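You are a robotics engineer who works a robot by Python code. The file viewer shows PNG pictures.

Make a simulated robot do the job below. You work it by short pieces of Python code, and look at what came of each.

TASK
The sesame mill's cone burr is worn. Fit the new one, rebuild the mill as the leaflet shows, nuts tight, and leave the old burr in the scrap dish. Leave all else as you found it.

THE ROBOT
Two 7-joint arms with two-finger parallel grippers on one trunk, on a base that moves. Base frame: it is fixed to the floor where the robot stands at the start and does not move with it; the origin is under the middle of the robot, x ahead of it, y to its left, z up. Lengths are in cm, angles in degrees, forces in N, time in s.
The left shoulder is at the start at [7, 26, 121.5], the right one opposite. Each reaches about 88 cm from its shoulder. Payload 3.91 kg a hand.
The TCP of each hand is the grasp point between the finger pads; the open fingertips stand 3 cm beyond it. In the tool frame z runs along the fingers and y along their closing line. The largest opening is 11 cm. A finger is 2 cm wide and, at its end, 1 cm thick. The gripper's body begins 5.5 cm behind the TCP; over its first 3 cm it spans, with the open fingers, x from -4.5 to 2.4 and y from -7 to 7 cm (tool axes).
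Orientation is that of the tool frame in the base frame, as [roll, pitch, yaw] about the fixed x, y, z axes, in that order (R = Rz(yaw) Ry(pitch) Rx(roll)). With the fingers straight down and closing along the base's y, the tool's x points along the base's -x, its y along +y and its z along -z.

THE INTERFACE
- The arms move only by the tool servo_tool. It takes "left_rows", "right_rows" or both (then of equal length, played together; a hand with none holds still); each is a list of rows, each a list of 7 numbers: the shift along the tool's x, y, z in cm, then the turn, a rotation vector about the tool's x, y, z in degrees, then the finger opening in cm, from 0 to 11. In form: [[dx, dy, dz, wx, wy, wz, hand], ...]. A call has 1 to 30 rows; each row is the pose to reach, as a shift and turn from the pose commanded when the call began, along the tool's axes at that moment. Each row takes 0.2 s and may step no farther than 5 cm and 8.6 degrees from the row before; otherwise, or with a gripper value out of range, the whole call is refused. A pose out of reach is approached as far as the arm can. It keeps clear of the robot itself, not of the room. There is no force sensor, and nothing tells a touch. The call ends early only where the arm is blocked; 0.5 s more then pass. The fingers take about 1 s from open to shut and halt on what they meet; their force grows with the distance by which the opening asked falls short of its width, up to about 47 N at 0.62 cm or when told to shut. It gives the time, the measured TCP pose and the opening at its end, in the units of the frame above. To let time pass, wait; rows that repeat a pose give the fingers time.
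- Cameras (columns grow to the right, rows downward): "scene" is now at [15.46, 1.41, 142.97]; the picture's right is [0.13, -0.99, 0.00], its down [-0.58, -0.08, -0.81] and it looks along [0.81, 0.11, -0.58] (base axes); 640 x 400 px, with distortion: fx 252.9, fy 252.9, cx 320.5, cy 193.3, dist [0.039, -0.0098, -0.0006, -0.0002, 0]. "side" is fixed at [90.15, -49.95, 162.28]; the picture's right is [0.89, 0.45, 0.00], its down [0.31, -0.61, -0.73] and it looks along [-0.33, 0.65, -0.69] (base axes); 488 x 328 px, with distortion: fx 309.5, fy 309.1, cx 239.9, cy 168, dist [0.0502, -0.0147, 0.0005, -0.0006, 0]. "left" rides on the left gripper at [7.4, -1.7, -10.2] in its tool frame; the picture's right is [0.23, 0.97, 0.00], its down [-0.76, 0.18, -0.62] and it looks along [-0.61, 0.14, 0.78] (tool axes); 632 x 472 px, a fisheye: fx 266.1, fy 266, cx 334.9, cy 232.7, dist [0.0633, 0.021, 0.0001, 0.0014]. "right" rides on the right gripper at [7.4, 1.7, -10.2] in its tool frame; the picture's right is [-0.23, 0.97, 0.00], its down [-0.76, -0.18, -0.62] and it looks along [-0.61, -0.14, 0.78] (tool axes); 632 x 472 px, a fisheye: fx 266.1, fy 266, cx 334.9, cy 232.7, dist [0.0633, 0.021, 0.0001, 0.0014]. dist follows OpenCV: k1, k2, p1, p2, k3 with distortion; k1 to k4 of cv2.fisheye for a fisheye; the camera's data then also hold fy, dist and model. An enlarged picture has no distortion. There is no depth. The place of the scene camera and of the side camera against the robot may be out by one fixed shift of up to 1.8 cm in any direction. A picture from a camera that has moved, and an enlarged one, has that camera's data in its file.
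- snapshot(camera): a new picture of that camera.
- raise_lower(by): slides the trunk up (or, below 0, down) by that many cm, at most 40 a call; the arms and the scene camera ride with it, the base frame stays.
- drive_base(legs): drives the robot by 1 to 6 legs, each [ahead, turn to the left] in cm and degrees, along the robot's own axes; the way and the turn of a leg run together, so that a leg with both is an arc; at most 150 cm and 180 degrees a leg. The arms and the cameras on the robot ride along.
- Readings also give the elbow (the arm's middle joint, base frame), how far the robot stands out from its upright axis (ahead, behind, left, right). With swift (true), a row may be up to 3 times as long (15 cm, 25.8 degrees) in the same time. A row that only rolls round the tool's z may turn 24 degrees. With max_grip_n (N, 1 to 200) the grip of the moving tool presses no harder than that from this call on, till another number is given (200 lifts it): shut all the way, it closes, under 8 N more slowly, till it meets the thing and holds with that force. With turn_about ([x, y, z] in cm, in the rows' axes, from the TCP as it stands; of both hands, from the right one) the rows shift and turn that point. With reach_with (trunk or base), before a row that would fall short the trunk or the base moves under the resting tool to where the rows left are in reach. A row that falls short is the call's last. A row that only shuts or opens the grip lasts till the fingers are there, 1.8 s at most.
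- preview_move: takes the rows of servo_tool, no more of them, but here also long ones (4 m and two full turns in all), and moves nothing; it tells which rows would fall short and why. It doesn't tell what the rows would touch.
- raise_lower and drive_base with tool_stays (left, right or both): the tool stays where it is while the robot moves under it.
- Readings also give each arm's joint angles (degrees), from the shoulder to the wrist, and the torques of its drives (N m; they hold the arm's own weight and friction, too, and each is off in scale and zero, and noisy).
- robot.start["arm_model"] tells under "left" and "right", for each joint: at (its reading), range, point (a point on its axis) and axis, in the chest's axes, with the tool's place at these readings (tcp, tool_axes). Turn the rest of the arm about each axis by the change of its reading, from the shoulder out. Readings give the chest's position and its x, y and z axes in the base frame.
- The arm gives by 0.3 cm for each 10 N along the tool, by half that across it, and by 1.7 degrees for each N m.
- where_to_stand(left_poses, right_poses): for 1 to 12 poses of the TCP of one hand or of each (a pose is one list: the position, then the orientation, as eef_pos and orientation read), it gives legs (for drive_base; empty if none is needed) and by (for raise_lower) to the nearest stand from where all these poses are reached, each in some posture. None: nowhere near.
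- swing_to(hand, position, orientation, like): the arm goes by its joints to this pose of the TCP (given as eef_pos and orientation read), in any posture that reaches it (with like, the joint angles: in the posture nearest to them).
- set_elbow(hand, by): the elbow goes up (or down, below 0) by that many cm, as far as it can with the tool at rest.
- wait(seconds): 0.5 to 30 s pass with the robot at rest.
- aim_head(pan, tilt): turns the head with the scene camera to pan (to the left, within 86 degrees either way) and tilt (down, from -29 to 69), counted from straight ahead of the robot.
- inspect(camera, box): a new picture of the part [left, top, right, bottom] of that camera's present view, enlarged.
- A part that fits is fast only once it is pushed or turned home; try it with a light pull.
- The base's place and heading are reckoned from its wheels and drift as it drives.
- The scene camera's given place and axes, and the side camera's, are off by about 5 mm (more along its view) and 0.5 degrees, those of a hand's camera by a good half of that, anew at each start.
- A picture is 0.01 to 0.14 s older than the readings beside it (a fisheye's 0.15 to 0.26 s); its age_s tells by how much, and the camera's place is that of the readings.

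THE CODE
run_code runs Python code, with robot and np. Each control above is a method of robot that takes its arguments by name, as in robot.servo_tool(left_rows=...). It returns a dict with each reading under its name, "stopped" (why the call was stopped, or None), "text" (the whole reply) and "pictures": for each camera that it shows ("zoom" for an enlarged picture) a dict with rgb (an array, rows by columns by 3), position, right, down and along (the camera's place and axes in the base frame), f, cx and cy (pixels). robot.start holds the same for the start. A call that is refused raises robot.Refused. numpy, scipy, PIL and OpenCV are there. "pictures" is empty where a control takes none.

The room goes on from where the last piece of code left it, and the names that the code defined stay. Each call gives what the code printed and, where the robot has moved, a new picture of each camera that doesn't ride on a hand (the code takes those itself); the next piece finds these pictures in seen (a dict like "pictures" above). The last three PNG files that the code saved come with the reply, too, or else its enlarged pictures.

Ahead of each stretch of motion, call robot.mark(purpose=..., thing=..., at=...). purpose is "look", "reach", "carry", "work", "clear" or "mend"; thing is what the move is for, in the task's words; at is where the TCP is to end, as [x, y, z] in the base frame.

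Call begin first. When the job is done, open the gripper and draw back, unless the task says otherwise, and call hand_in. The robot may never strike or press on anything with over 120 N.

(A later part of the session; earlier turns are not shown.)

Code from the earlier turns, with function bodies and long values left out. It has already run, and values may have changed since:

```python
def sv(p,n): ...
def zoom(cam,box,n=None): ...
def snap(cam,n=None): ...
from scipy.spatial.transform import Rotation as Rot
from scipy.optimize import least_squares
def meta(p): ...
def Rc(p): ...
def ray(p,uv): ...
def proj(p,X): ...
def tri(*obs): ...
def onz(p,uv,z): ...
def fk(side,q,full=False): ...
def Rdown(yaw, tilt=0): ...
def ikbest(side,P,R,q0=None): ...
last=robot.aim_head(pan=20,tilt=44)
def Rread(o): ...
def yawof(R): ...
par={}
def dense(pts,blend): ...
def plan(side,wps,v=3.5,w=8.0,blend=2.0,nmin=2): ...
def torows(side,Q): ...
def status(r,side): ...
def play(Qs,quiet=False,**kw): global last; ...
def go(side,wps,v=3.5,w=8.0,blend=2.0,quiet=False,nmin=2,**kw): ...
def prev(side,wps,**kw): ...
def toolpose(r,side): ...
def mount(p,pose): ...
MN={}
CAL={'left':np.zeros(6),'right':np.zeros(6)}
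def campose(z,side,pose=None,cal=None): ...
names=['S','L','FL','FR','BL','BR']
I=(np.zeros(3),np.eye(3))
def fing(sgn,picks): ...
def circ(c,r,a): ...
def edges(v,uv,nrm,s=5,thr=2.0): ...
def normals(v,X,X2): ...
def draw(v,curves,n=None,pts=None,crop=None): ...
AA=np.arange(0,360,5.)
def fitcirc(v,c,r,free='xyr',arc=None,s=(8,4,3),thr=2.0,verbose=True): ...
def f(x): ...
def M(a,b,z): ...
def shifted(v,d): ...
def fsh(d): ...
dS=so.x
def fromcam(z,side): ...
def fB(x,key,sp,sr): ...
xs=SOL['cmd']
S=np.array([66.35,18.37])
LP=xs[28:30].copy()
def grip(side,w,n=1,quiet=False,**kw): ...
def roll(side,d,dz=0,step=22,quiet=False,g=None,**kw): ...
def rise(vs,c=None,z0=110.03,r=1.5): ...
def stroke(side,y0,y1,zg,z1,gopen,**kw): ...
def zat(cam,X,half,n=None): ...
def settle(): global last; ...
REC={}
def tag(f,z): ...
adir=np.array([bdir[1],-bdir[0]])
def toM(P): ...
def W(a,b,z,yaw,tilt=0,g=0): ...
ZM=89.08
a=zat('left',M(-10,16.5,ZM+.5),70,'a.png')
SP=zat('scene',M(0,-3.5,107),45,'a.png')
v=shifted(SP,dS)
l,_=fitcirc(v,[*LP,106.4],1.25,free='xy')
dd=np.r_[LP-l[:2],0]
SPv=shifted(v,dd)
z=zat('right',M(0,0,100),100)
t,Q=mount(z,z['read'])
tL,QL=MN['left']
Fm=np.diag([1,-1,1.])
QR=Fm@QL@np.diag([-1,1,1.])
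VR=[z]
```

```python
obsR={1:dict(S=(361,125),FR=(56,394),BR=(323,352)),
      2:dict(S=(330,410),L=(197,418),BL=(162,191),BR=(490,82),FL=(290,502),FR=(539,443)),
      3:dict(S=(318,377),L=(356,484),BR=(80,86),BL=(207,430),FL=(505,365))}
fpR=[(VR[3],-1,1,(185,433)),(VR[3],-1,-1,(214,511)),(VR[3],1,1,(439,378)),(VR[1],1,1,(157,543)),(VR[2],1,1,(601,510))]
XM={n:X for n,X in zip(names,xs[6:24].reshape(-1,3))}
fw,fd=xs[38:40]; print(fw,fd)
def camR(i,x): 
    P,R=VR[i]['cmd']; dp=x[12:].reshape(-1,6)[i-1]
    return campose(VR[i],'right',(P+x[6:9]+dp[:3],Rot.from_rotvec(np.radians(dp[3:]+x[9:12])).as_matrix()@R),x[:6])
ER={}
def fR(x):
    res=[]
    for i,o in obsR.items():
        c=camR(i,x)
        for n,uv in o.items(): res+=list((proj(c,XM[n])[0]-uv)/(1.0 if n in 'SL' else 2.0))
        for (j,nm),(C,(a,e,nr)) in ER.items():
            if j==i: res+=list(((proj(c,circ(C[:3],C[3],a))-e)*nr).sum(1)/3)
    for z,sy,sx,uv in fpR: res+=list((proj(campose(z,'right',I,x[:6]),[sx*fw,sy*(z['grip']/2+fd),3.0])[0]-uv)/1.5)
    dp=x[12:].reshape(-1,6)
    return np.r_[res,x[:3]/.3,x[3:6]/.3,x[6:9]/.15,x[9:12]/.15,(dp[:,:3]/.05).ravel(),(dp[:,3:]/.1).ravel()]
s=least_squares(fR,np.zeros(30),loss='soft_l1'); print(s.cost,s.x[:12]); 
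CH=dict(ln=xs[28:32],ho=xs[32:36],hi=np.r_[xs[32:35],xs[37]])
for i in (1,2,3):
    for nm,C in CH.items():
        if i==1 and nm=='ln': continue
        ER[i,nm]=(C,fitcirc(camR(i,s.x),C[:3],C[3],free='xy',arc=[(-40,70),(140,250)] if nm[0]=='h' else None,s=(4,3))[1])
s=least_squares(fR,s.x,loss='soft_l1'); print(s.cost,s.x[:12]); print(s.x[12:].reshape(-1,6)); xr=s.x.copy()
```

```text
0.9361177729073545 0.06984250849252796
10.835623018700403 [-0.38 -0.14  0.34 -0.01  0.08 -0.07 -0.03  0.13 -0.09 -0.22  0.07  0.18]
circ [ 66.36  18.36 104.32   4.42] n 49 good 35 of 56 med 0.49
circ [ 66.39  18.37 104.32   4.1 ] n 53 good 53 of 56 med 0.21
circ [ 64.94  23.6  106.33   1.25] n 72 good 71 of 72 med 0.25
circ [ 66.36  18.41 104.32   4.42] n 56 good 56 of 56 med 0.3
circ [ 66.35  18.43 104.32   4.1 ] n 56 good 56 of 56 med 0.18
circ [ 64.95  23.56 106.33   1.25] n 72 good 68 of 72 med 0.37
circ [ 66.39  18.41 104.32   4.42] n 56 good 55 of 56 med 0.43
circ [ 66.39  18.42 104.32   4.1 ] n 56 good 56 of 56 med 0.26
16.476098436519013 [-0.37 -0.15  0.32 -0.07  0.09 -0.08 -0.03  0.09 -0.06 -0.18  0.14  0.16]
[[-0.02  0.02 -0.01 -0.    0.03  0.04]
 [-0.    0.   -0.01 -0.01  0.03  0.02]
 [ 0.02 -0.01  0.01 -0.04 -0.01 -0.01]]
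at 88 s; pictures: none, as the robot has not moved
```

```python
CAL['right']=xr[:6].copy()
OFF={'left':np.zeros(6),'right':xr[6:12].copy()}
def est(z,side):
    P,R=z['cmd']; o=OFF[side]; return P+o[:3],Rot.from_rotvec(np.radians(o[3:])).as_matrix()@R
def cam(z,side): return campose(z,side,est(z,side))
def WR(a,b,z,yaw,tilt=0,g=0): q=W(a,b,z,yaw,tilt,g); q[:3]-=OFF['right'][:3]; q[3]-=OFF['right'][5]; return q
print('knob',toM(tri((camR(1,xr),(300,483)),(SPv,(573,125)))[0]))
go('right',[WR(0,0,109.35,-75,0,4.0)],v=1.8)
settle()
a=zat('right',M(0,0,107),90,'a.png'); v=cam(a,'right')
c,_=fitcirc(v,[*S,107.85],1.25,free='xy');c,_=fitcirc(v,[*S,109.71],.3,free='xy'); l,_=fitcirc(v,[*LP,106.35],1.25,free='xy')
zat('scene',M(0,0,107),35,'b.png');
```

```text
knob [  0.18  -8.19 110.31]
right t 89.5 pos [ 66.21  18.32 109.47] err [-0.17  0.04  0.06] rot err [0.17 0.15 0.36] grip 4.01 stopped None
   q [121.8, -3.8, -115.5, 81.0, -67.4, 35.7, 87.3] tau [20.56, 4.3, 5.63, -4.14, 0.02, 0.04, -0.02]
circ [ 66.36  18.34 107.85   1.25] n 21 good 12 of 72 med 0.67
circ [ 66.47  18.39 109.71   0.3 ] n 38 good 28 of 72 med 0.47
circ [ 65.14  23.61 106.35   1.25] n 71 good 68 of 72 med 0.41
at 90 s; pictures: scene, side, a.png, b.png
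```

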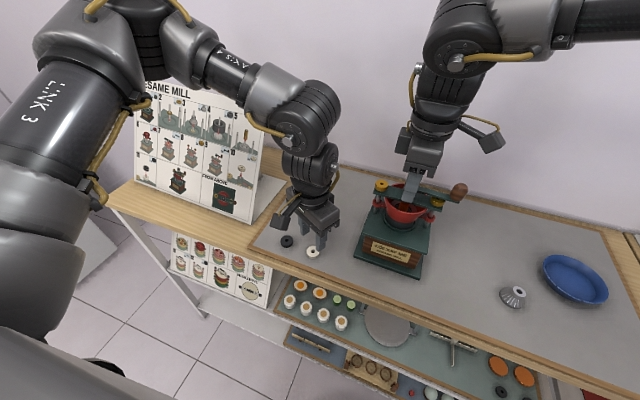

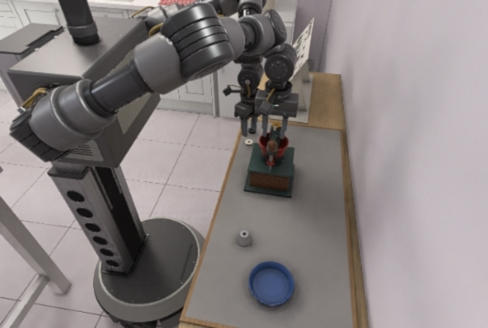

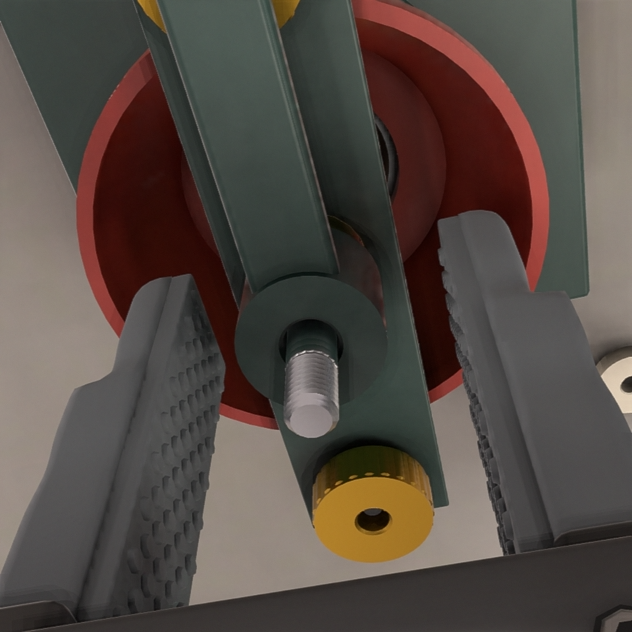

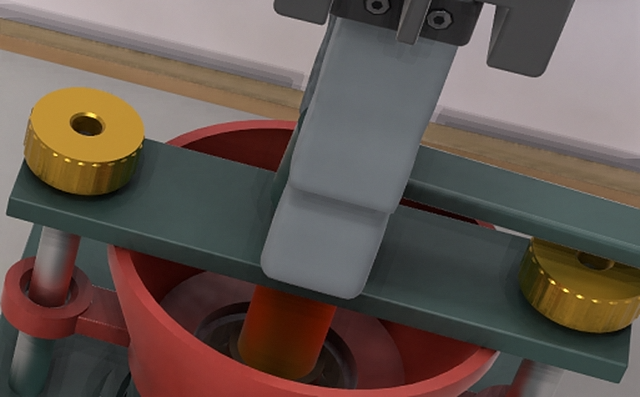

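```python
def ona(v,uv,a):
    o,d=ray(v,uv); n=np.r_[adir,0]; return toM(o+d*((M(a,0,0)-o)@n)/(d@n))
print(ona(SPv,(545,247),-.45),ona(SPv,(548,234),-.45),ona(SPv,(248,150),-.6),ona(SPv,(246,162),-.6))
print('bridge',ona(SPv,(433,265),1.3),ona(SPv,(431,296),-1.3),ona(SPv,(428,307),-1.3))
print('bridge corners',toM(tri((camR(2,xr),(154,371)),(camR(3,xr),(317,504)))[0]),toM(tri((camR(2,xr),(531,266)),(camR(3,xr),(189,57)))[0]),toM(tri((camR(2,xr),(544,372)),(camR(3,xr),(318,19)),(camR(1,xr),(198,406)))[0]))
REC['crank']=dict(pre=a)
grip('right',0); settle()
a=zat('right',M(0,0,107),90,'a.png'); REC['crank']['held']=a
```

```text
[ -0.45  -8.85 106.73] [ -0.45  -8.76 107.18] [ -0.6   -1.06 107.53] [ -0.6   -1.12 107.1 ]
bridge [  1.3   -6.96 103.51] [ -1.3   -6.69 104.75] [ -1.3   -6.74 104.33]
bridge corners [  1.55   6.61 104.89] [  1.62  -6.58 105.07] [ -1.56  -6.59 104.76]
right t 90.6 pos [ 66.38  18.33 109.32] err [ 0.    0.05 -0.09] rot err [ 0.17  0.15 -0.34] grip 2.3 stopped None
   q [121.7, -3.8, -115.5, 80.9, -67.5, 35.5, 87.8] tau [19.89, 3.24, 6.18, -2.86, -0.02, 0.86, -0.07]
at 91 s; pictures: scene, side, a.png
```

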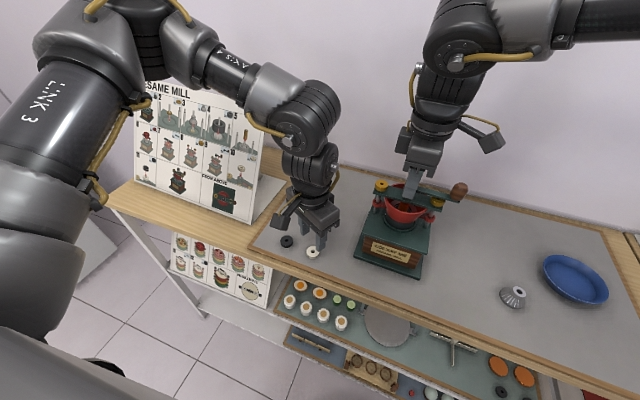

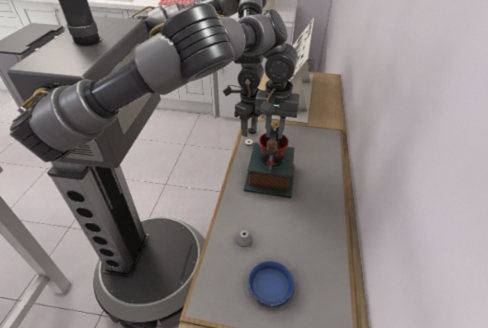

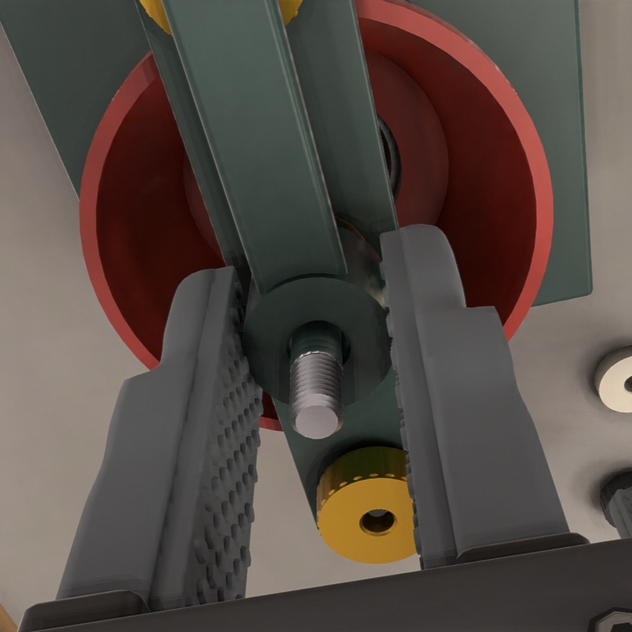

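```python
DSH=zat('scene',M(3,-35,91),60,'a.png'); v=shifted(DSH,dS)
print(toM(onz(v,(320,200),91.5)))
DSD=zat('side',M(0,-31,91),60,'b.png')
BU=zat('scene',M(-3.7,-24.6,91),30,'c.png')
```

```text
[  1.67 -33.79  91.5 ]
at 91 s; pictures: a.png, b.png, c.png
```

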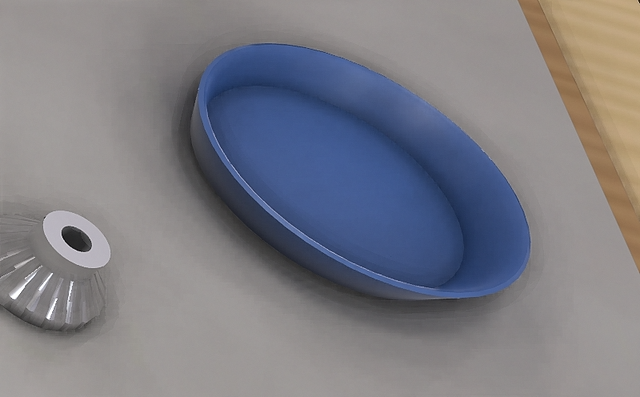

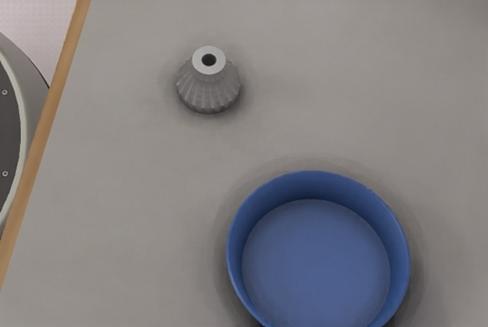

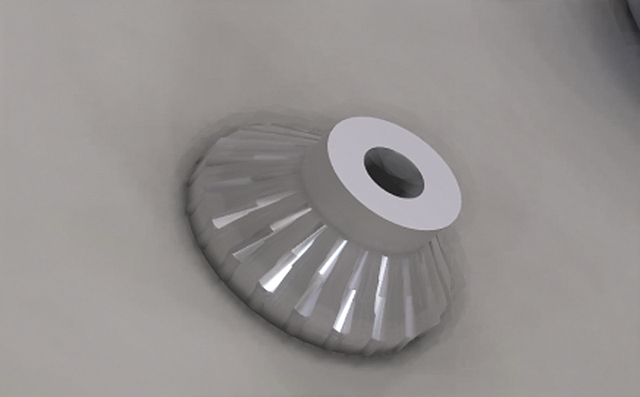

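```python
REC['crank'].update(grasp=par['right'].copy(),place=WR(10,-16,ZM+3.6,-75,-6.2))
QRr=plan('right',[WR(0,0,115.5,-75),WR(7,-13,114,-75,-3),WR(10,-16,98,-75,-6.2),REC['crank']['place']],v=[1.3,4,4.2,1.6],blend=1.3)
QL=plan('left',[W(-9.5,16,106,75,0,4.4),W(-1,6.5,114.5,-100,0,3.8),W(0,5.4,112,-150,0,3.6)],w=8.4,blend=2)
print(len(QRr),len(QL))
robot.mark(purpose='carry',thing='crank',at=list(REC['crank']['place'][:3]))
n=len(QRr)
play({'right':QRr,'left':QL[:n]}); QLrest=QL[n:]
settle()
a=zat('right',M(10,-19,ZM+2),110,'a.png'); zat('scene',M(10,-20,ZM+1),45,'b.png'); zat('side',M(10,-20,ZM+1),35,'c.png');
```

```text
17 39
right t 95.2 pos [80.13  5.5  92.79] err [-0.09  0.05  0.05] rot err [ 0.1   0.03 -0.34] grip 2.3 stopped None
   q [103.2, 13.2, -127.8, 72.3, -53.8, 25.1, 66.4] tau [25.07, -0.41, 6.0, -3.59, 0.05, 0.21, -0.03]
left t 95.2 pos [ 55.76  29.51 108.02] err [ 0.01 -0.03 -0.17] rot err [ 0.24 -0.21 -0.02] grip 4.25 stopped None
   q [127.3, 16.8, -118.6, 113.3, -61.0, 26.0, 16.4] tau [18.48, 1.38, 8.03, -3.75, 0.04, -0.02, 0.21]
at 96 s; pictures: scene, side, a.png, b.png, c.png
```

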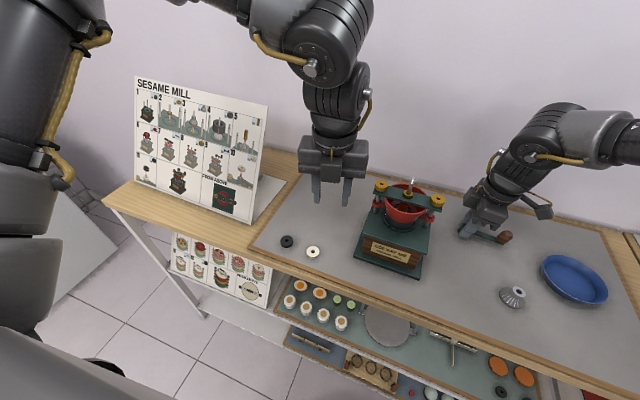

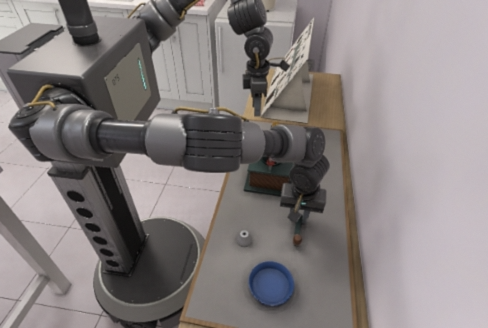

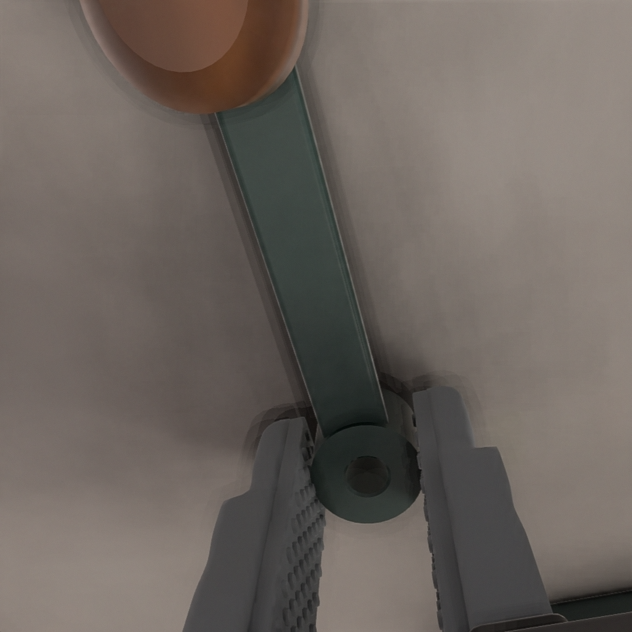

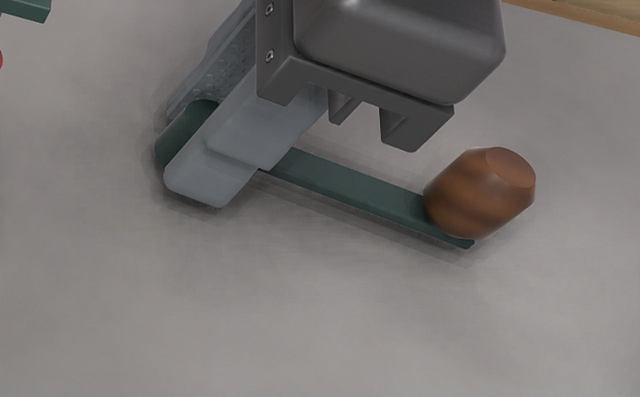

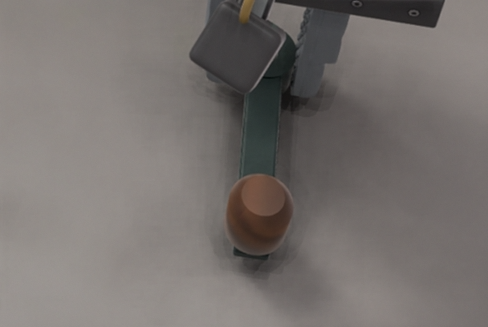

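```python
REC['crank']['placed']=a
robot.mark(purpose='clear',thing='crank',at=list(M(9,-17,99)))
grip('right',4.0,quiet=True); settle()
b=zat('right',M(10,-19,ZM+2),110,'a.png'); REC['crank']['released']=b
robot.mark(purpose='reach',thing='left nut',at=list(M(0,5.4,108.25)))
QRr=plan('right',[WR(10,-16.4,99,-75,-6.2,4.0)],v=2)
play({'right':QRr,'left':QLrest})
settle()
a=zat('left',M(0,3,105),100,'b.png'); v=cam(a,'left')
l,_=fitcirc(v,[*LP,106.35],1.25,free='xy'); l,_=fitcirc(v,[*LP,106.35],1.25,free='xyz');c,_=fitcirc(v,[*S,109.71],.3,free='xy')
SB2=zat('scene',M(0,0,105),45,'c.png')
```

```text
right t 102.0 pos [80.37  4.9  99.  ] err [ 0.05 -0.16 -0.06] rot err [ 0.07  0.12 -0.13] grip 4.01 stopped None
   q [109.5, 14.3, -126.1, 73.9, -58.4, 29.3, 65.5] tau [23.5, -0.5, 5.73, -3.74, 0.18, 0.12, -0.03]
left t 102.0 pos [ 65.01  23.49 112.13] err [ 0.07 -0.09  0.13] rot err [ 0.04  0.14 -0.  ] grip 3.63 stopped None
   q [134.6, -3.2, -135.3, 89.2, -42.0, 45.2, -163.9] tau [19.56, 5.36, 4.69, -5.8, 0.07, 0.09, 0.33]
circ [ 64.93  23.65 106.35   1.25] n 68 good 64 of 72 med 0.17
circ [ 64.92  23.64 106.37   1.25] n 70 good 63 of 72 med 0.24
circ [ 66.37  18.44 109.71   0.3 ] n 71 good 67 of 72 med 0.17
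at 102 s; pictures: scene, side, a.png, b.png, c.png
```

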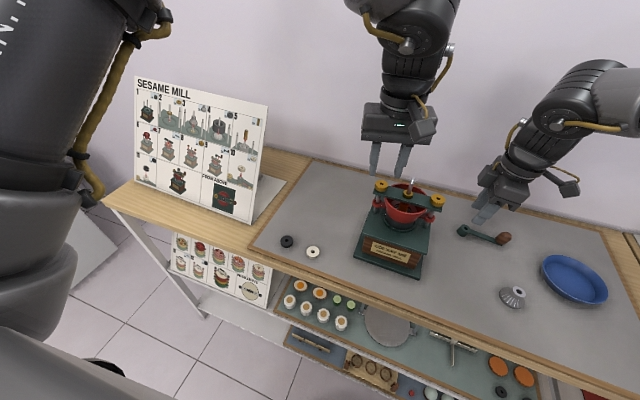

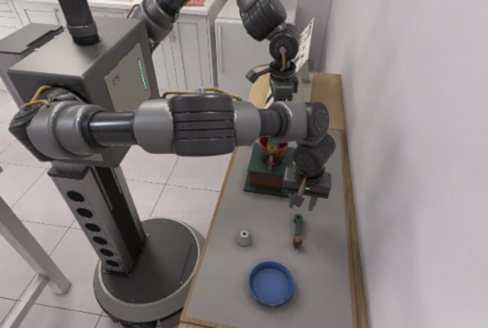

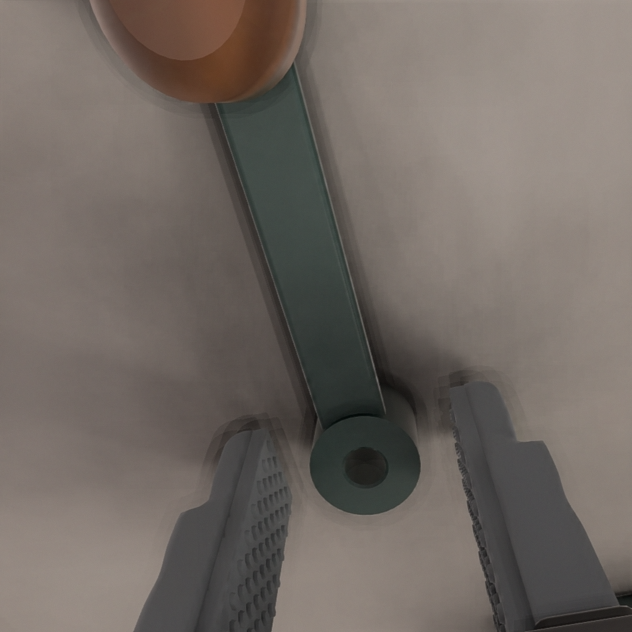

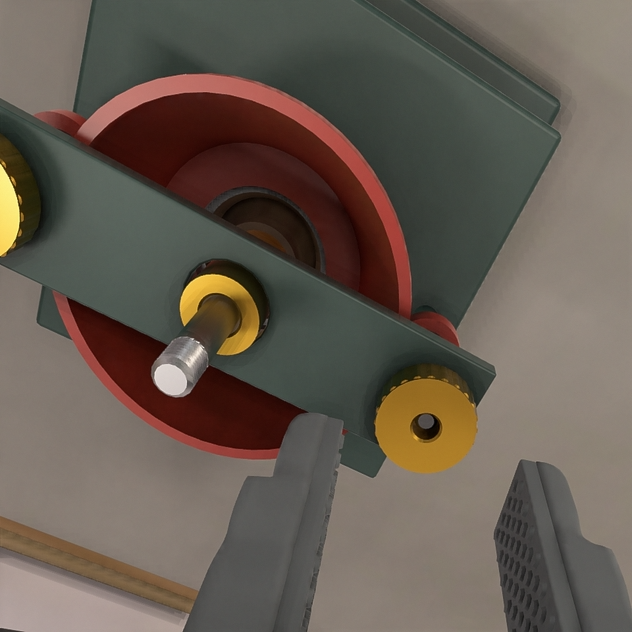

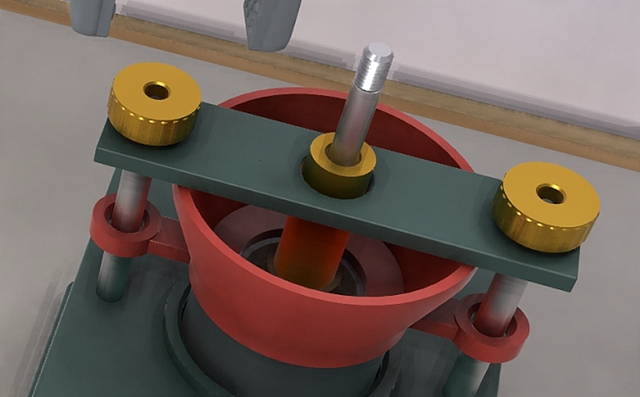

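```python
v=shifted(SB2,dS); l,_=fitcirc(v,[*LP,106.35],1.25,free='xy'); v=shifted(v,np.r_[LP-l[:2],0]); SB2v=v
rn,_=fitcirc(v,M(0,-5.4,106.35),1.25,free='xy'); print(toM(rn))
sl,_=fitcirc(v,[*S,105.9],.85,free='zr')
fitcirc(v,[*LP,105.0],1.25,free='z',arc=[(130,250)])
LN=np.array([64.92,23.62])
go('left',[[*LN,108.3,-150,0,3.6]],v=1.5,quiet=True)
grip('left',0,max_grip_n=200); settle()
a=zat('left',[*LP,106],60,'a.png'); print(fitcirc(campose(a,'left',I),[0,0,2.0],1.25,free='xyz')[0])
robot.mark(purpose='work',thing='left nut',at=[*LN,108.9])
roll('left',10,step=5)
roll('left',322,dz=0.09+0.1,step=23.5); turned=332
settle()
def nutrise(b,z0):
    vs=zat('scene',M(0,0,105),45,'b.png'); v=shifted(vs,dS)
    t,_=fitcirc(v,[*S,109.71],.3,free='xy',verbose=False,s=(6,3)); v=shifted(v,np.r_[S-t[:2],0])
    c,_=fitcirc(v,M(0,b,z0),1.25,free='xy',verbose=False)
    o=v['position']; d=c[:3]-o; k=((M(0,b,0)[:2]-o[:2])@d[:2])/(d[:2]@d[:2]); return (o+k*d)[2]
print(nutrise(5.4,106.45))
a=zat('left',[*LP,106],60,'c.png')
```

```text
circ [ 65.13  23.61 106.35   1.25] n 72 good 68 of 72 med 0.22
circ [ 67.74  13.13 106.35   1.25] n 72 good 68 of 72 med 0.24
[ -0.02  -5.42 106.35]
circ [ 66.35  18.37 105.81   0.9 ] n 64 good 63 of 72 med 0.22
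circ [ 64.94  23.57 104.75   1.25] n 25 good 18 of 30 med 0.71
left t 104.3 pos [ 64.9   23.47 108.26] err [-0.02 -0.15 -0.04] rot err [0.12 0.19 0.1 ] grip 2.32 stopped None
   q [130.9, -3.3, -135.7, 90.9, -41.1, 40.3, -162.6] tau [20.65, 4.89, 5.56, -6.6, 0.06, -0.07, 0.0]
circ [0.01 0.01 1.91 1.25] n 29 good 16 of 72 med 1.06
[0.01 0.01 1.91 1.25]
left t 105.6 pos [ 65.03  23.45 108.34] err [ 0.11 -0.17  0.04] rot err [ 0.21 -0.09 -0.1 ] grip 2.29 stopped None
   q [130.2, -2.7, -134.1, 90.7, -43.5, 39.6, -153.8] tau [21.09, 6.04, 5.75, -6.75, -0.07, -0.19, 0.32]
left t 109.0 pos [ 64.96  23.49 108.43] err [ 0.04 -0.13 -0.06] rot err [ 0.01 -0.2   0.4 ] grip 2.28 stopped None
   q [118.8, 3.5, -112.2, 86.2, -71.6, 29.7, 156.6] tau [23.98, 5.66, 7.88, -4.07, -1.17, -0.1, 0.15]
106.44270626509567
at 109 s; pictures: scene, side, a.png, b.png, c.png
```

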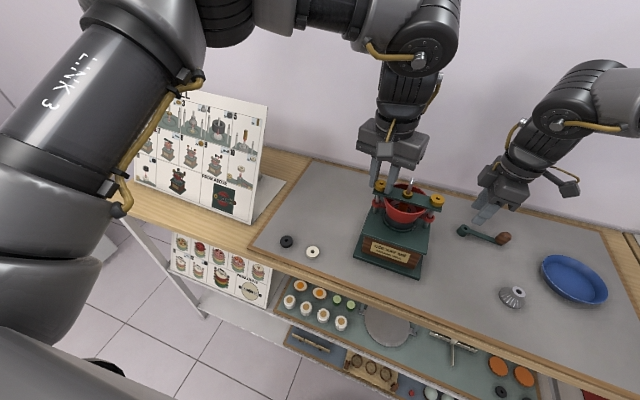

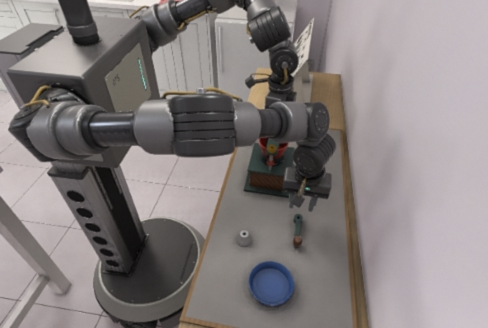

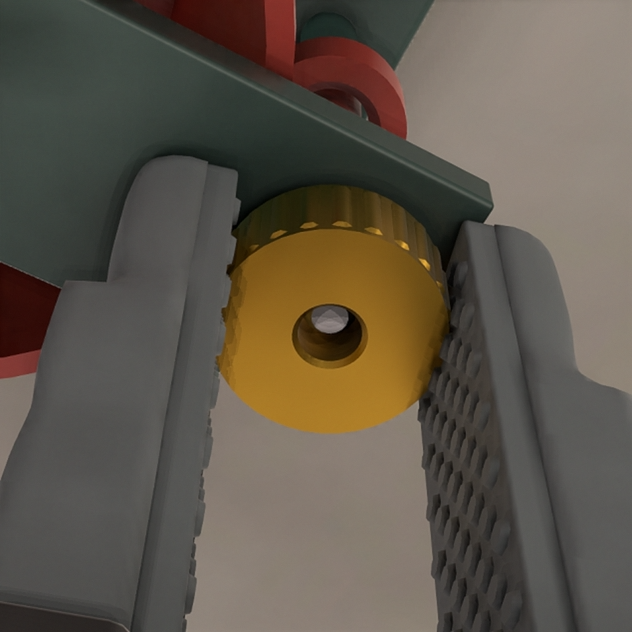

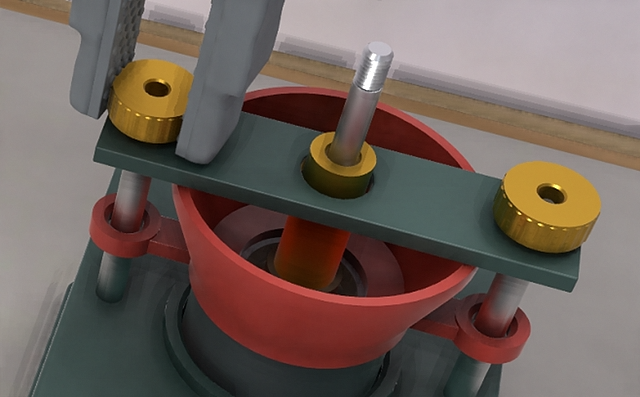

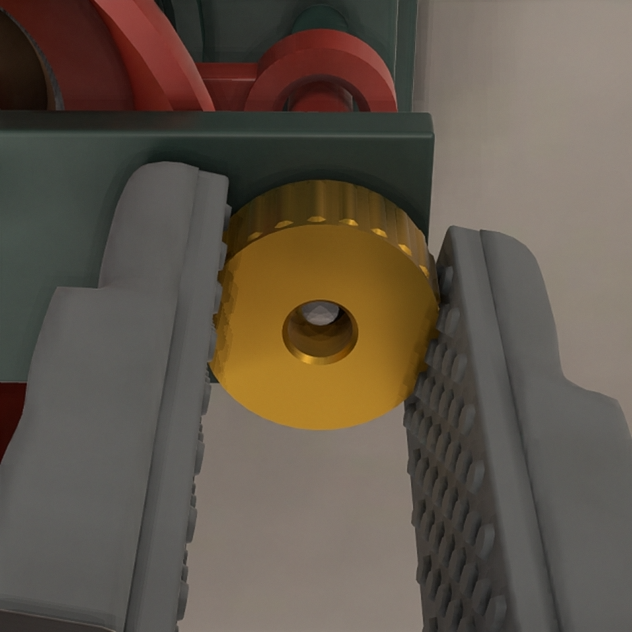

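```python
for k in range(3):
    zt=106.35+turned/3600
    stroke('left',-150,184,zt+1.95,zt+1.95+0.093+0.25,3.5); turned+=334
    settle(); ez=last['left_eef_pos'][2]-par['left'][2]
    zn=nutrise(5.4,106.35+turned/3600+(0.25 if ez>-0.12 else 0)); print(turned,'nut top',zn,'expected',106.35+turned/3600,'ez',ez)
    if ez>-0.1 or zn>106.35+turned/3600+0.12: break
a=zat('left',[*LP,106],60,'c.png')
```

```text
left t 118.3 pos [ 64.86  23.55 108.56] err [-0.06 -0.07 -0.18] rot err [ 0.1   0.01 -0.1 ] grip 2.33 stopped None
   q [118.9, 3.2, -112.3, 85.6, -71.9, 30.4, 157.8] tau [24.6, 4.28, 9.38, -5.18, -0.04, -0.25, 0.19]
666 nut top 106.53866669317978 expected 106.535 ez -0.17522222222221728
left t 127.7 pos [ 65.05  23.63 108.55] err [ 0.13  0.01 -0.28] rot err [-0.09 -0.11  0.2 ] grip 2.37 stopped None
   q [117.7, 3.7, -110.0, 85.2, -74.2, 29.0, 157.2] tau [25.62, 5.07, 8.26, -6.59, -0.59, -0.51, 0.23]
1000 nut top 106.62950767045818 expected 106.62777777777777 ez -0.2780000000000058
left t 137.9 pos [ 65.04  23.56 108.63] err [ 0.12 -0.06 -0.29] rot err [-0.11  0.09  0.2 ] grip 2.32 stopped None
   q [119.2, 3.4, -112.1, 85.6, -72.1, 30.6, 157.9] tau [24.84, 5.5, 8.05, -6.55, -0.82, -0.55, 0.25]
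1334 nut top 106.71596934437653 expected 106.72055555555555 ez -0.2907777777777767
at 138 s; pictures: scene, side, b.png, c.png
```

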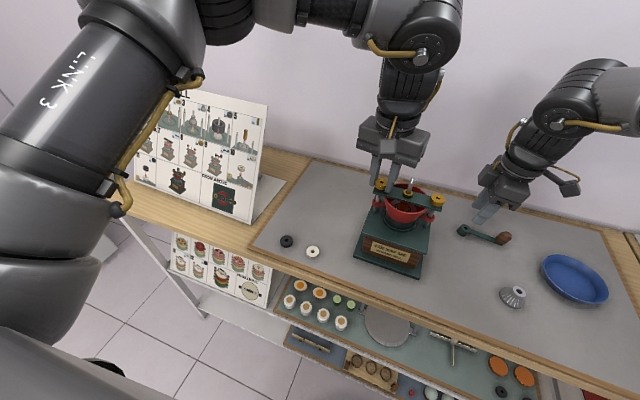

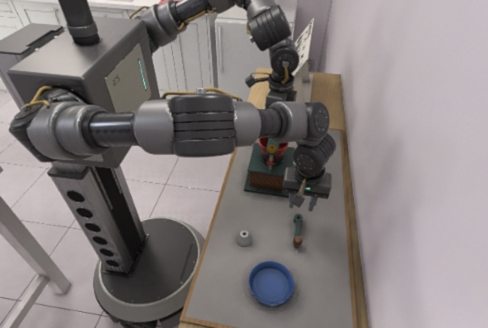

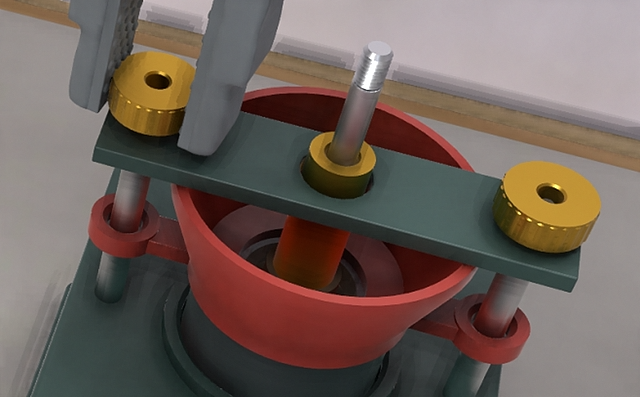

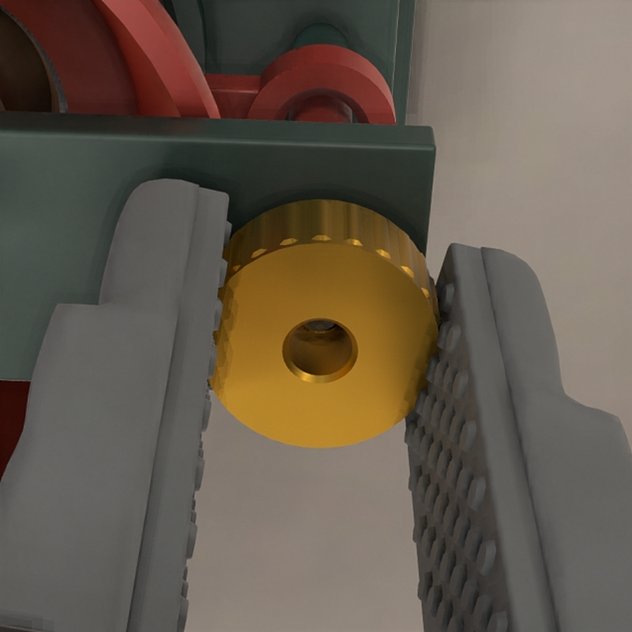

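```python
for k in range(3):
    zt=106.35+turned/3600
    stroke('left',-150,184,zt+1.95,zt+1.95+0.093+0.2,3.5); turned+=334
    settle(); ez=last['left_eef_pos'][2]-par['left'][2]
    zn=nutrise(5.4,106.35+turned/3600+(0.2 if ez>-0.1 else 0)); print(turned,'nut top',zn,'expected',106.35+turned/3600,'ez',ez)
    if ez>-0.06 or zn>106.35+turned/3600+0.06: break
a=zat('left',[*LP,106],60,'c.png')
```

```text
left t 147.3 pos [ 65.06  23.61 108.91] err [ 0.14 -0.01 -0.05] rot err [-0.09 -0.21 -0.  ] grip 2.27 stopped None
   q [119.1, 3.5, -111.7, 85.6, -72.4, 30.3, 157.6] tau [20.84, 2.97, 6.33, -4.53, -0.49, 0.2, 0.1]
1668 nut top 106.95700351685056 expected 106.81333333333333 ez -0.053555555555561796
at 148 s; pictures: scene, side, b.png, c.png
```

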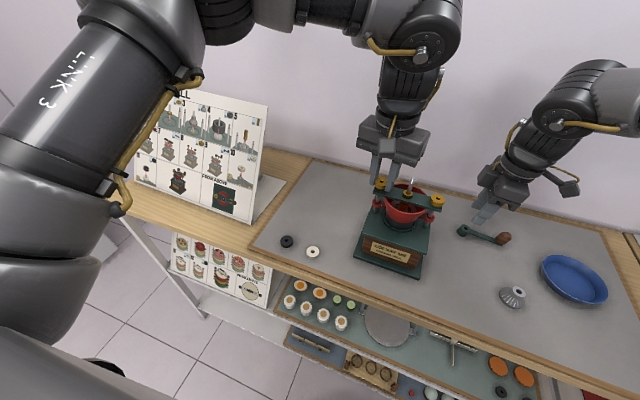

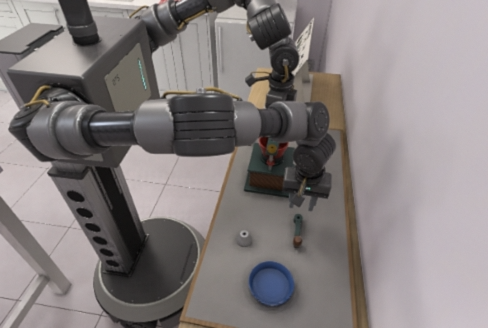

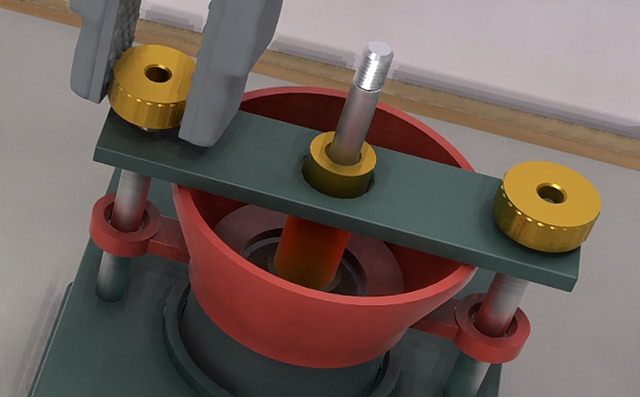

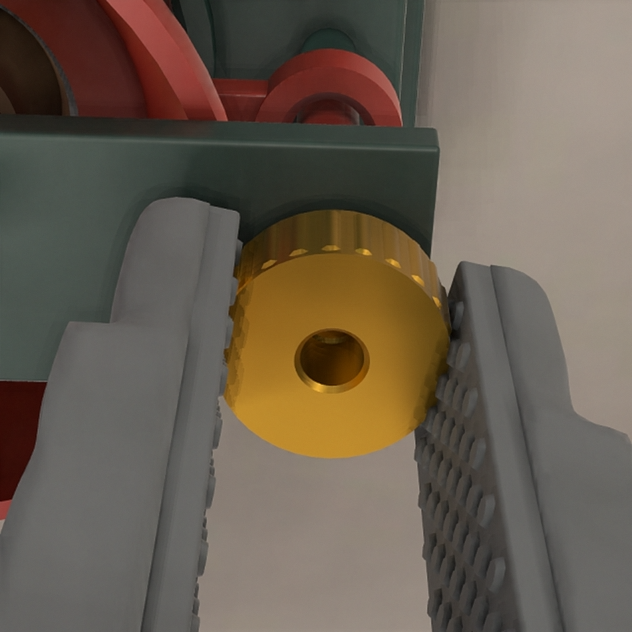

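```python
v=campose(a,'left',I)
t,_=fitcirc(v,[0,0,1.93],1.25,free='xyz',s=(6,3))
b,_=fitcirc(v,[t[0],t[1],3.0],1.25,free='z',arc=[(-45,45)],s=(10,4))
draw(v,[circ(t[:3],1.25,AA),circ(b[:3],1.25,AA)],'a.png')
REC['lnut']=dict(view=a,intool=t)
```

```text
circ [ 0.02 -0.01  1.93  1.25] n 61 good 53 of 72 med 0.22
circ [ 0.02 -0.01  2.93  1.25] n 23 good 22 of 23 med 0.12
at 148 s; pictures: a.png
```

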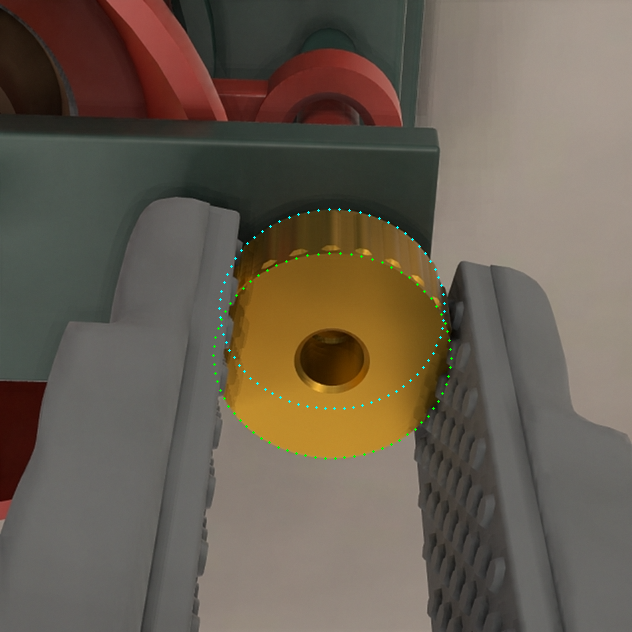

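```python
REC['lnut'].update(spot=M(-5.5,23.5,ZM),yaw=168)
QL=plan('left',[np.r_[LN,112.5,184,0,0],W(-4,18,110,172),W(-5.5,23.5,97,168),W(-5.5,23.5,ZM+3.05,168)],v=[1.8,4,4.2,1.7],blend=2)
wr=[WR(8,-16,110,-100,-3,3.8),WR(1,-7,114.5,-145,0,3.6),WR(0,-5.42,112,-155,0,3.6)]
QRr=plan('right',wr,v=[2.2,2.5,2],w=8.4,blend=3); print(len(QL),len(QRr))
prev('right',wr+[WR(0,-5.42,108.5,-155,0,3.6),WR(0,-5.42,108.5,15,0,3.6),WR(0,-5.42,108.5,178,0,3.6)],w=24,blend=0)
robot.mark(purpose='carry',thing='left nut',at=list(M(-5.5,23.5,ZM+3.05)))
play({'left':QL,'right':QRr}); settle()
b=zat('left',M(-5.5,23.5,ZM+.5),70,'a.png')
a=zat('right',M(0,-3,105),100,'b.png'); v=cam(a,'right')
l,_=fitcirc(v,M(0,-5.42,106.35),1.25,free='xy'); print(toM(l)); c,_=fitcirc(v,[*S,109.71],.3,free='xy'); print(toM(c))
SB3=zat('scene',M(0,0,105),45,'c.png')
```

```text
13 13
every row is in reach
left t 151.1 pos [54.91 39.62 92.14] err [0.01 0.01 0.01] rot err [-0.12 -0.08 -0.1 ] grip 2.27 stopped None
   q [107.7, 28.5, -125.9, 110.1, -59.4, 5.7, 138.5] tau [21.0, -0.86, 7.77, -1.78, 0.04, 0.16, 0.22]
right t 151.1 pos [ 67.8   12.93 112.13] err [ 0.   -0.12  0.07] rot err [0.14 0.17 0.06] grip 3.62 stopped None
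   q [124.1, 4.3, -113.8, 86.8, -70.9, 35.2, 164.2] tau [19.81, 2.54, 5.7, -4.33, 0.05, 0.07, -0.1]
circ [ 67.77  13.18 106.35   1.25] n 71 good 61 of 72 med 0.24
[  0.01  -5.38 106.35]
circ [ 66.32  18.37 109.71   0.3 ] n 69 good 67 of 72 med 0.2
[ -0.03   0.01 109.71]
at 152 s; pictures: scene, side, a.png, b.png, c.png
```

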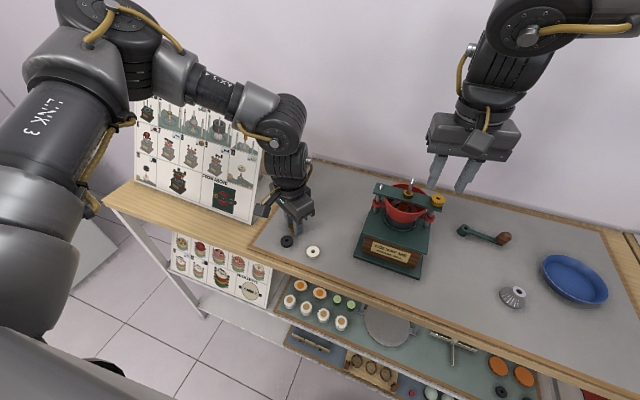

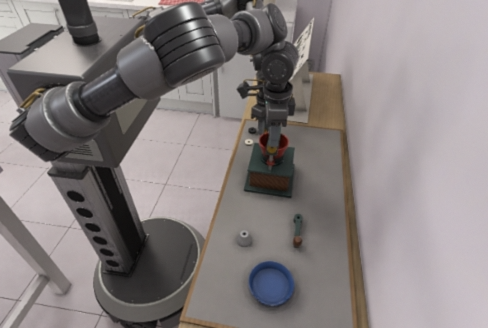

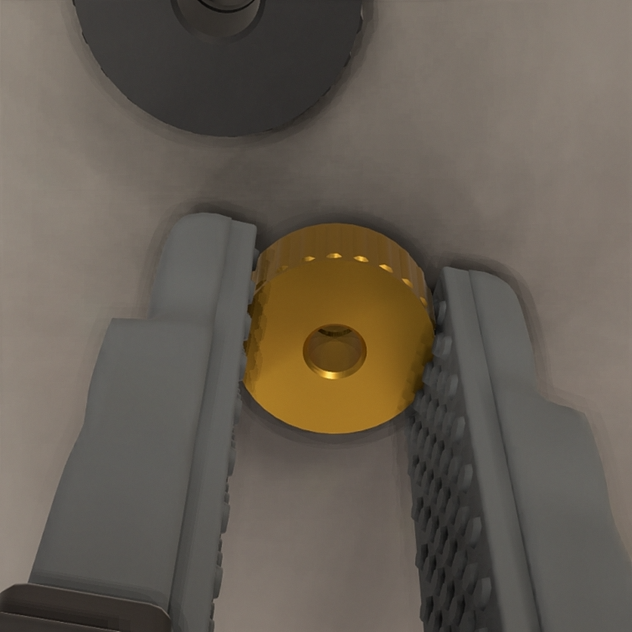

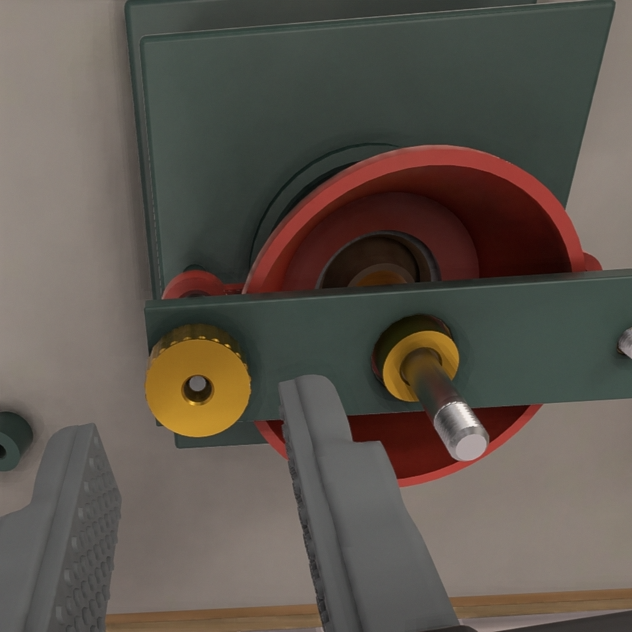

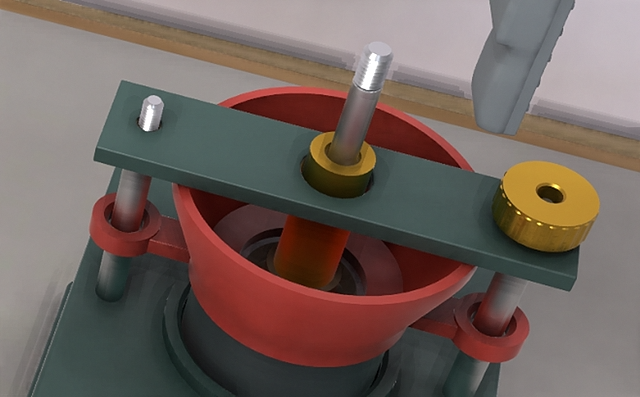

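```python
REC['lnut']['placed']=b
robot.mark(purpose='clear',thing='left nut',at=list(M(-5.5,23.5,97)))
grip('left',3.9,quiet=True)
robot.mark(purpose='reach',thing='right nut',at=list(M(0,-5.4,108.45)))
play({'left':plan('left',[W(-5.5,23.5,97,168,0,3.9)],v=2),'right':plan('right',[WR(0,-5.4,108.42,-155,0,3.6)],v=1.3)},quiet=True)
grip('right',0)
robot.mark(purpose='work',thing='right nut',at=list(M(0,-5.4,109)))
roll('right',10,step=5,quiet=True)
roll('right',320,dz=0.09+0.05,step=23.5); turned=330
settle(); print(nutrise(-5.42,106.45))
a=zat('right',M(0,-5.4,106),60,'c.png'); print(fitcirc(campose(a,'right',I),[0,0,2.05],1.25,free='xyz')[0])
```

```text
right t 153.9 pos [ 67.72  13.03 108.55] err [-0.07 -0.04  0.07] rot err [0.05 0.13 0.16] grip 2.35 stopped None
   q [120.2, 4.7, -113.7, 88.7, -69.6, 30.6, 166.1] tau [20.08, 2.37, 6.24, -3.96, 0.23, -0.03, -0.19]
right t 158.1 pos [ 67.78  13.04 108.67] err [-0.01 -0.03  0.05] rot err [0.23 0.28 0.36] grip 2.35 stopped None
   q [130.4, -0.3, -132.4, 92.7, -45.3, 38.6, -154.4] tau [18.97, 4.14, 3.31, -3.54, -0.65, 0.5, -0.12]
106.4010270093272
circ [-0.1  -0.02  2.13  1.25] n 65 good 55 of 72 med 0.22
[-0.1  -0.02  2.13  1.25]
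at 159 s; pictures: scene, side, b.png, c.png
```

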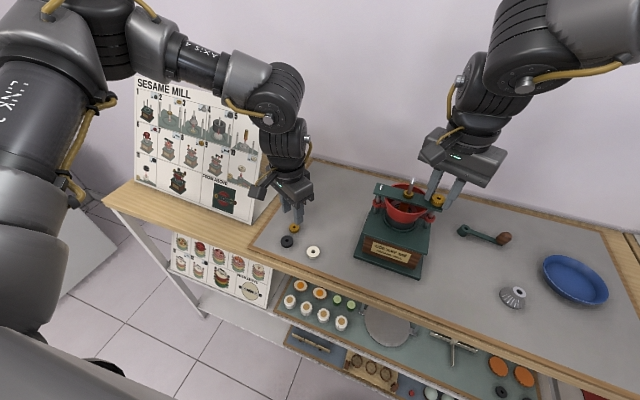

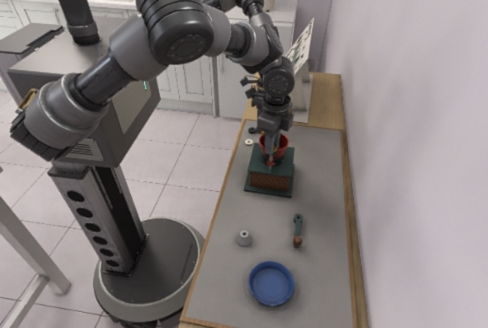

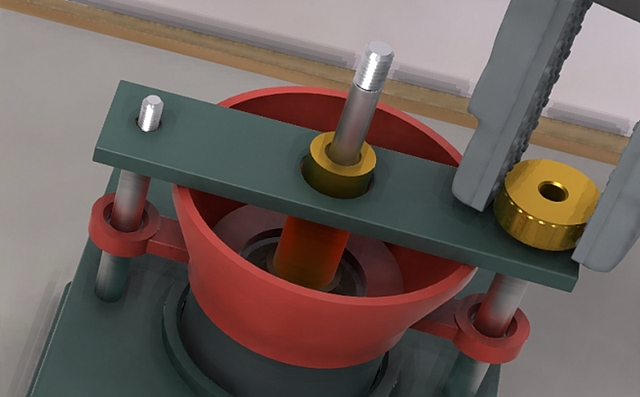

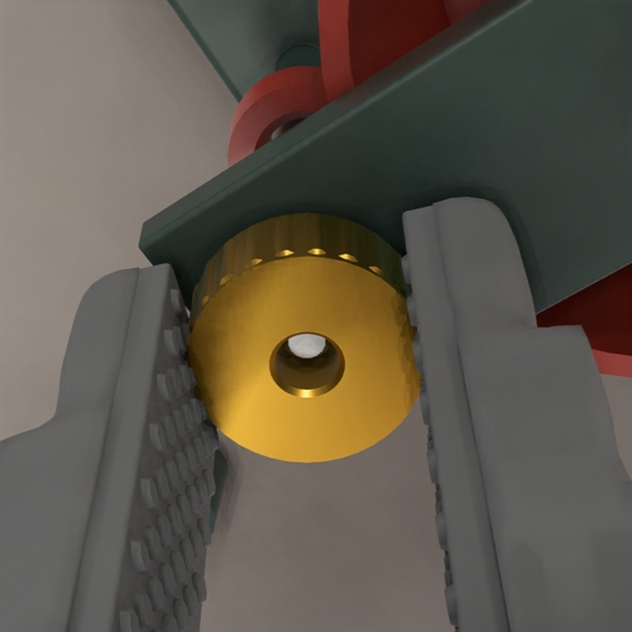

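```python
for k in range(4):
    zt=106.35+turned/3600; bias=0.2 if k==3 else 0.03
    stroke('right',-153,183,zt+2.08,zt+2.08+0.093+bias,3.5); turned+=336
    if k>=2:
        settle(); ez=last['right_eef_pos'][2]-par['right'][2]
        zn=nutrise(-5.42,106.33+turned/3600+(0.15 if k==3 else 0)); print(turned,'nut top',zn,'expected',106.33+turned/3600,'ez',ez)
a=zat('right',M(0,-5.4,106),60,'c.png'); print(fitcirc(campose(a,'right',I),[0,0,2.05],1.25,free='xyz')[0])
```

```text
right t 167.2 pos [ 67.69  13.1  108.5 ] err [-0.1   0.03 -0.14] rot err [0.08 0.4  0.3 ] grip 2.37 stopped None
   q [131.9, -1.7, -135.6, 93.1, -40.8, 39.8, -160.4] tau [22.19, 5.3, 3.8, -6.63, -0.39, -0.15, -0.02]
right t 176.0 pos [ 67.73  13.07 108.66] err [-0.06  0.   -0.08] rot err [0.08 0.31 0.3 ] grip 2.3 stopped None
   q [131.2, -0.9, -133.8, 92.9, -43.4, 39.3, -161.6] tau [19.25, 3.42, 2.72, -3.88, -0.57, 0.44, -0.15]
right t 184.9 pos [ 67.89  13.03 108.88] err [ 0.1  -0.04  0.05] rot err [0.19 0.11 0.3 ] grip 2.32 stopped None
   q [132.0, -1.4, -135.1, 93.1, -41.6, 39.6, -160.8] tau [18.97, 3.05, 3.78, -4.24, -0.15, 0.78, -0.1]
1338 nut top 106.69308616851957 expected 106.70166666666667 ez 0.048666666666662195
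right t 194.1 pos [ 67.69  13.12 108.97] err [-0.1   0.05 -0.12] rot err [0.18 0.31 0.2 ] grip 2.35 stopped None
   q [131.6, -1.0, -134.1, 92.8, -43.1, 39.8, -161.4] tau [20.21, 4.03, 4.46, -4.96, 0.05, -0.02, -0.05]
1674 nut top 106.87520568425188 expected 106.795 ez -0.10466666666667379
circ [-0.1  -0.05  2.1   1.25] n 41 good 27 of 72 med 0.93
[-0.1  -0.05  2.1   1.25]
at 195 s; pictures: scene, side, b.png, c.png
```

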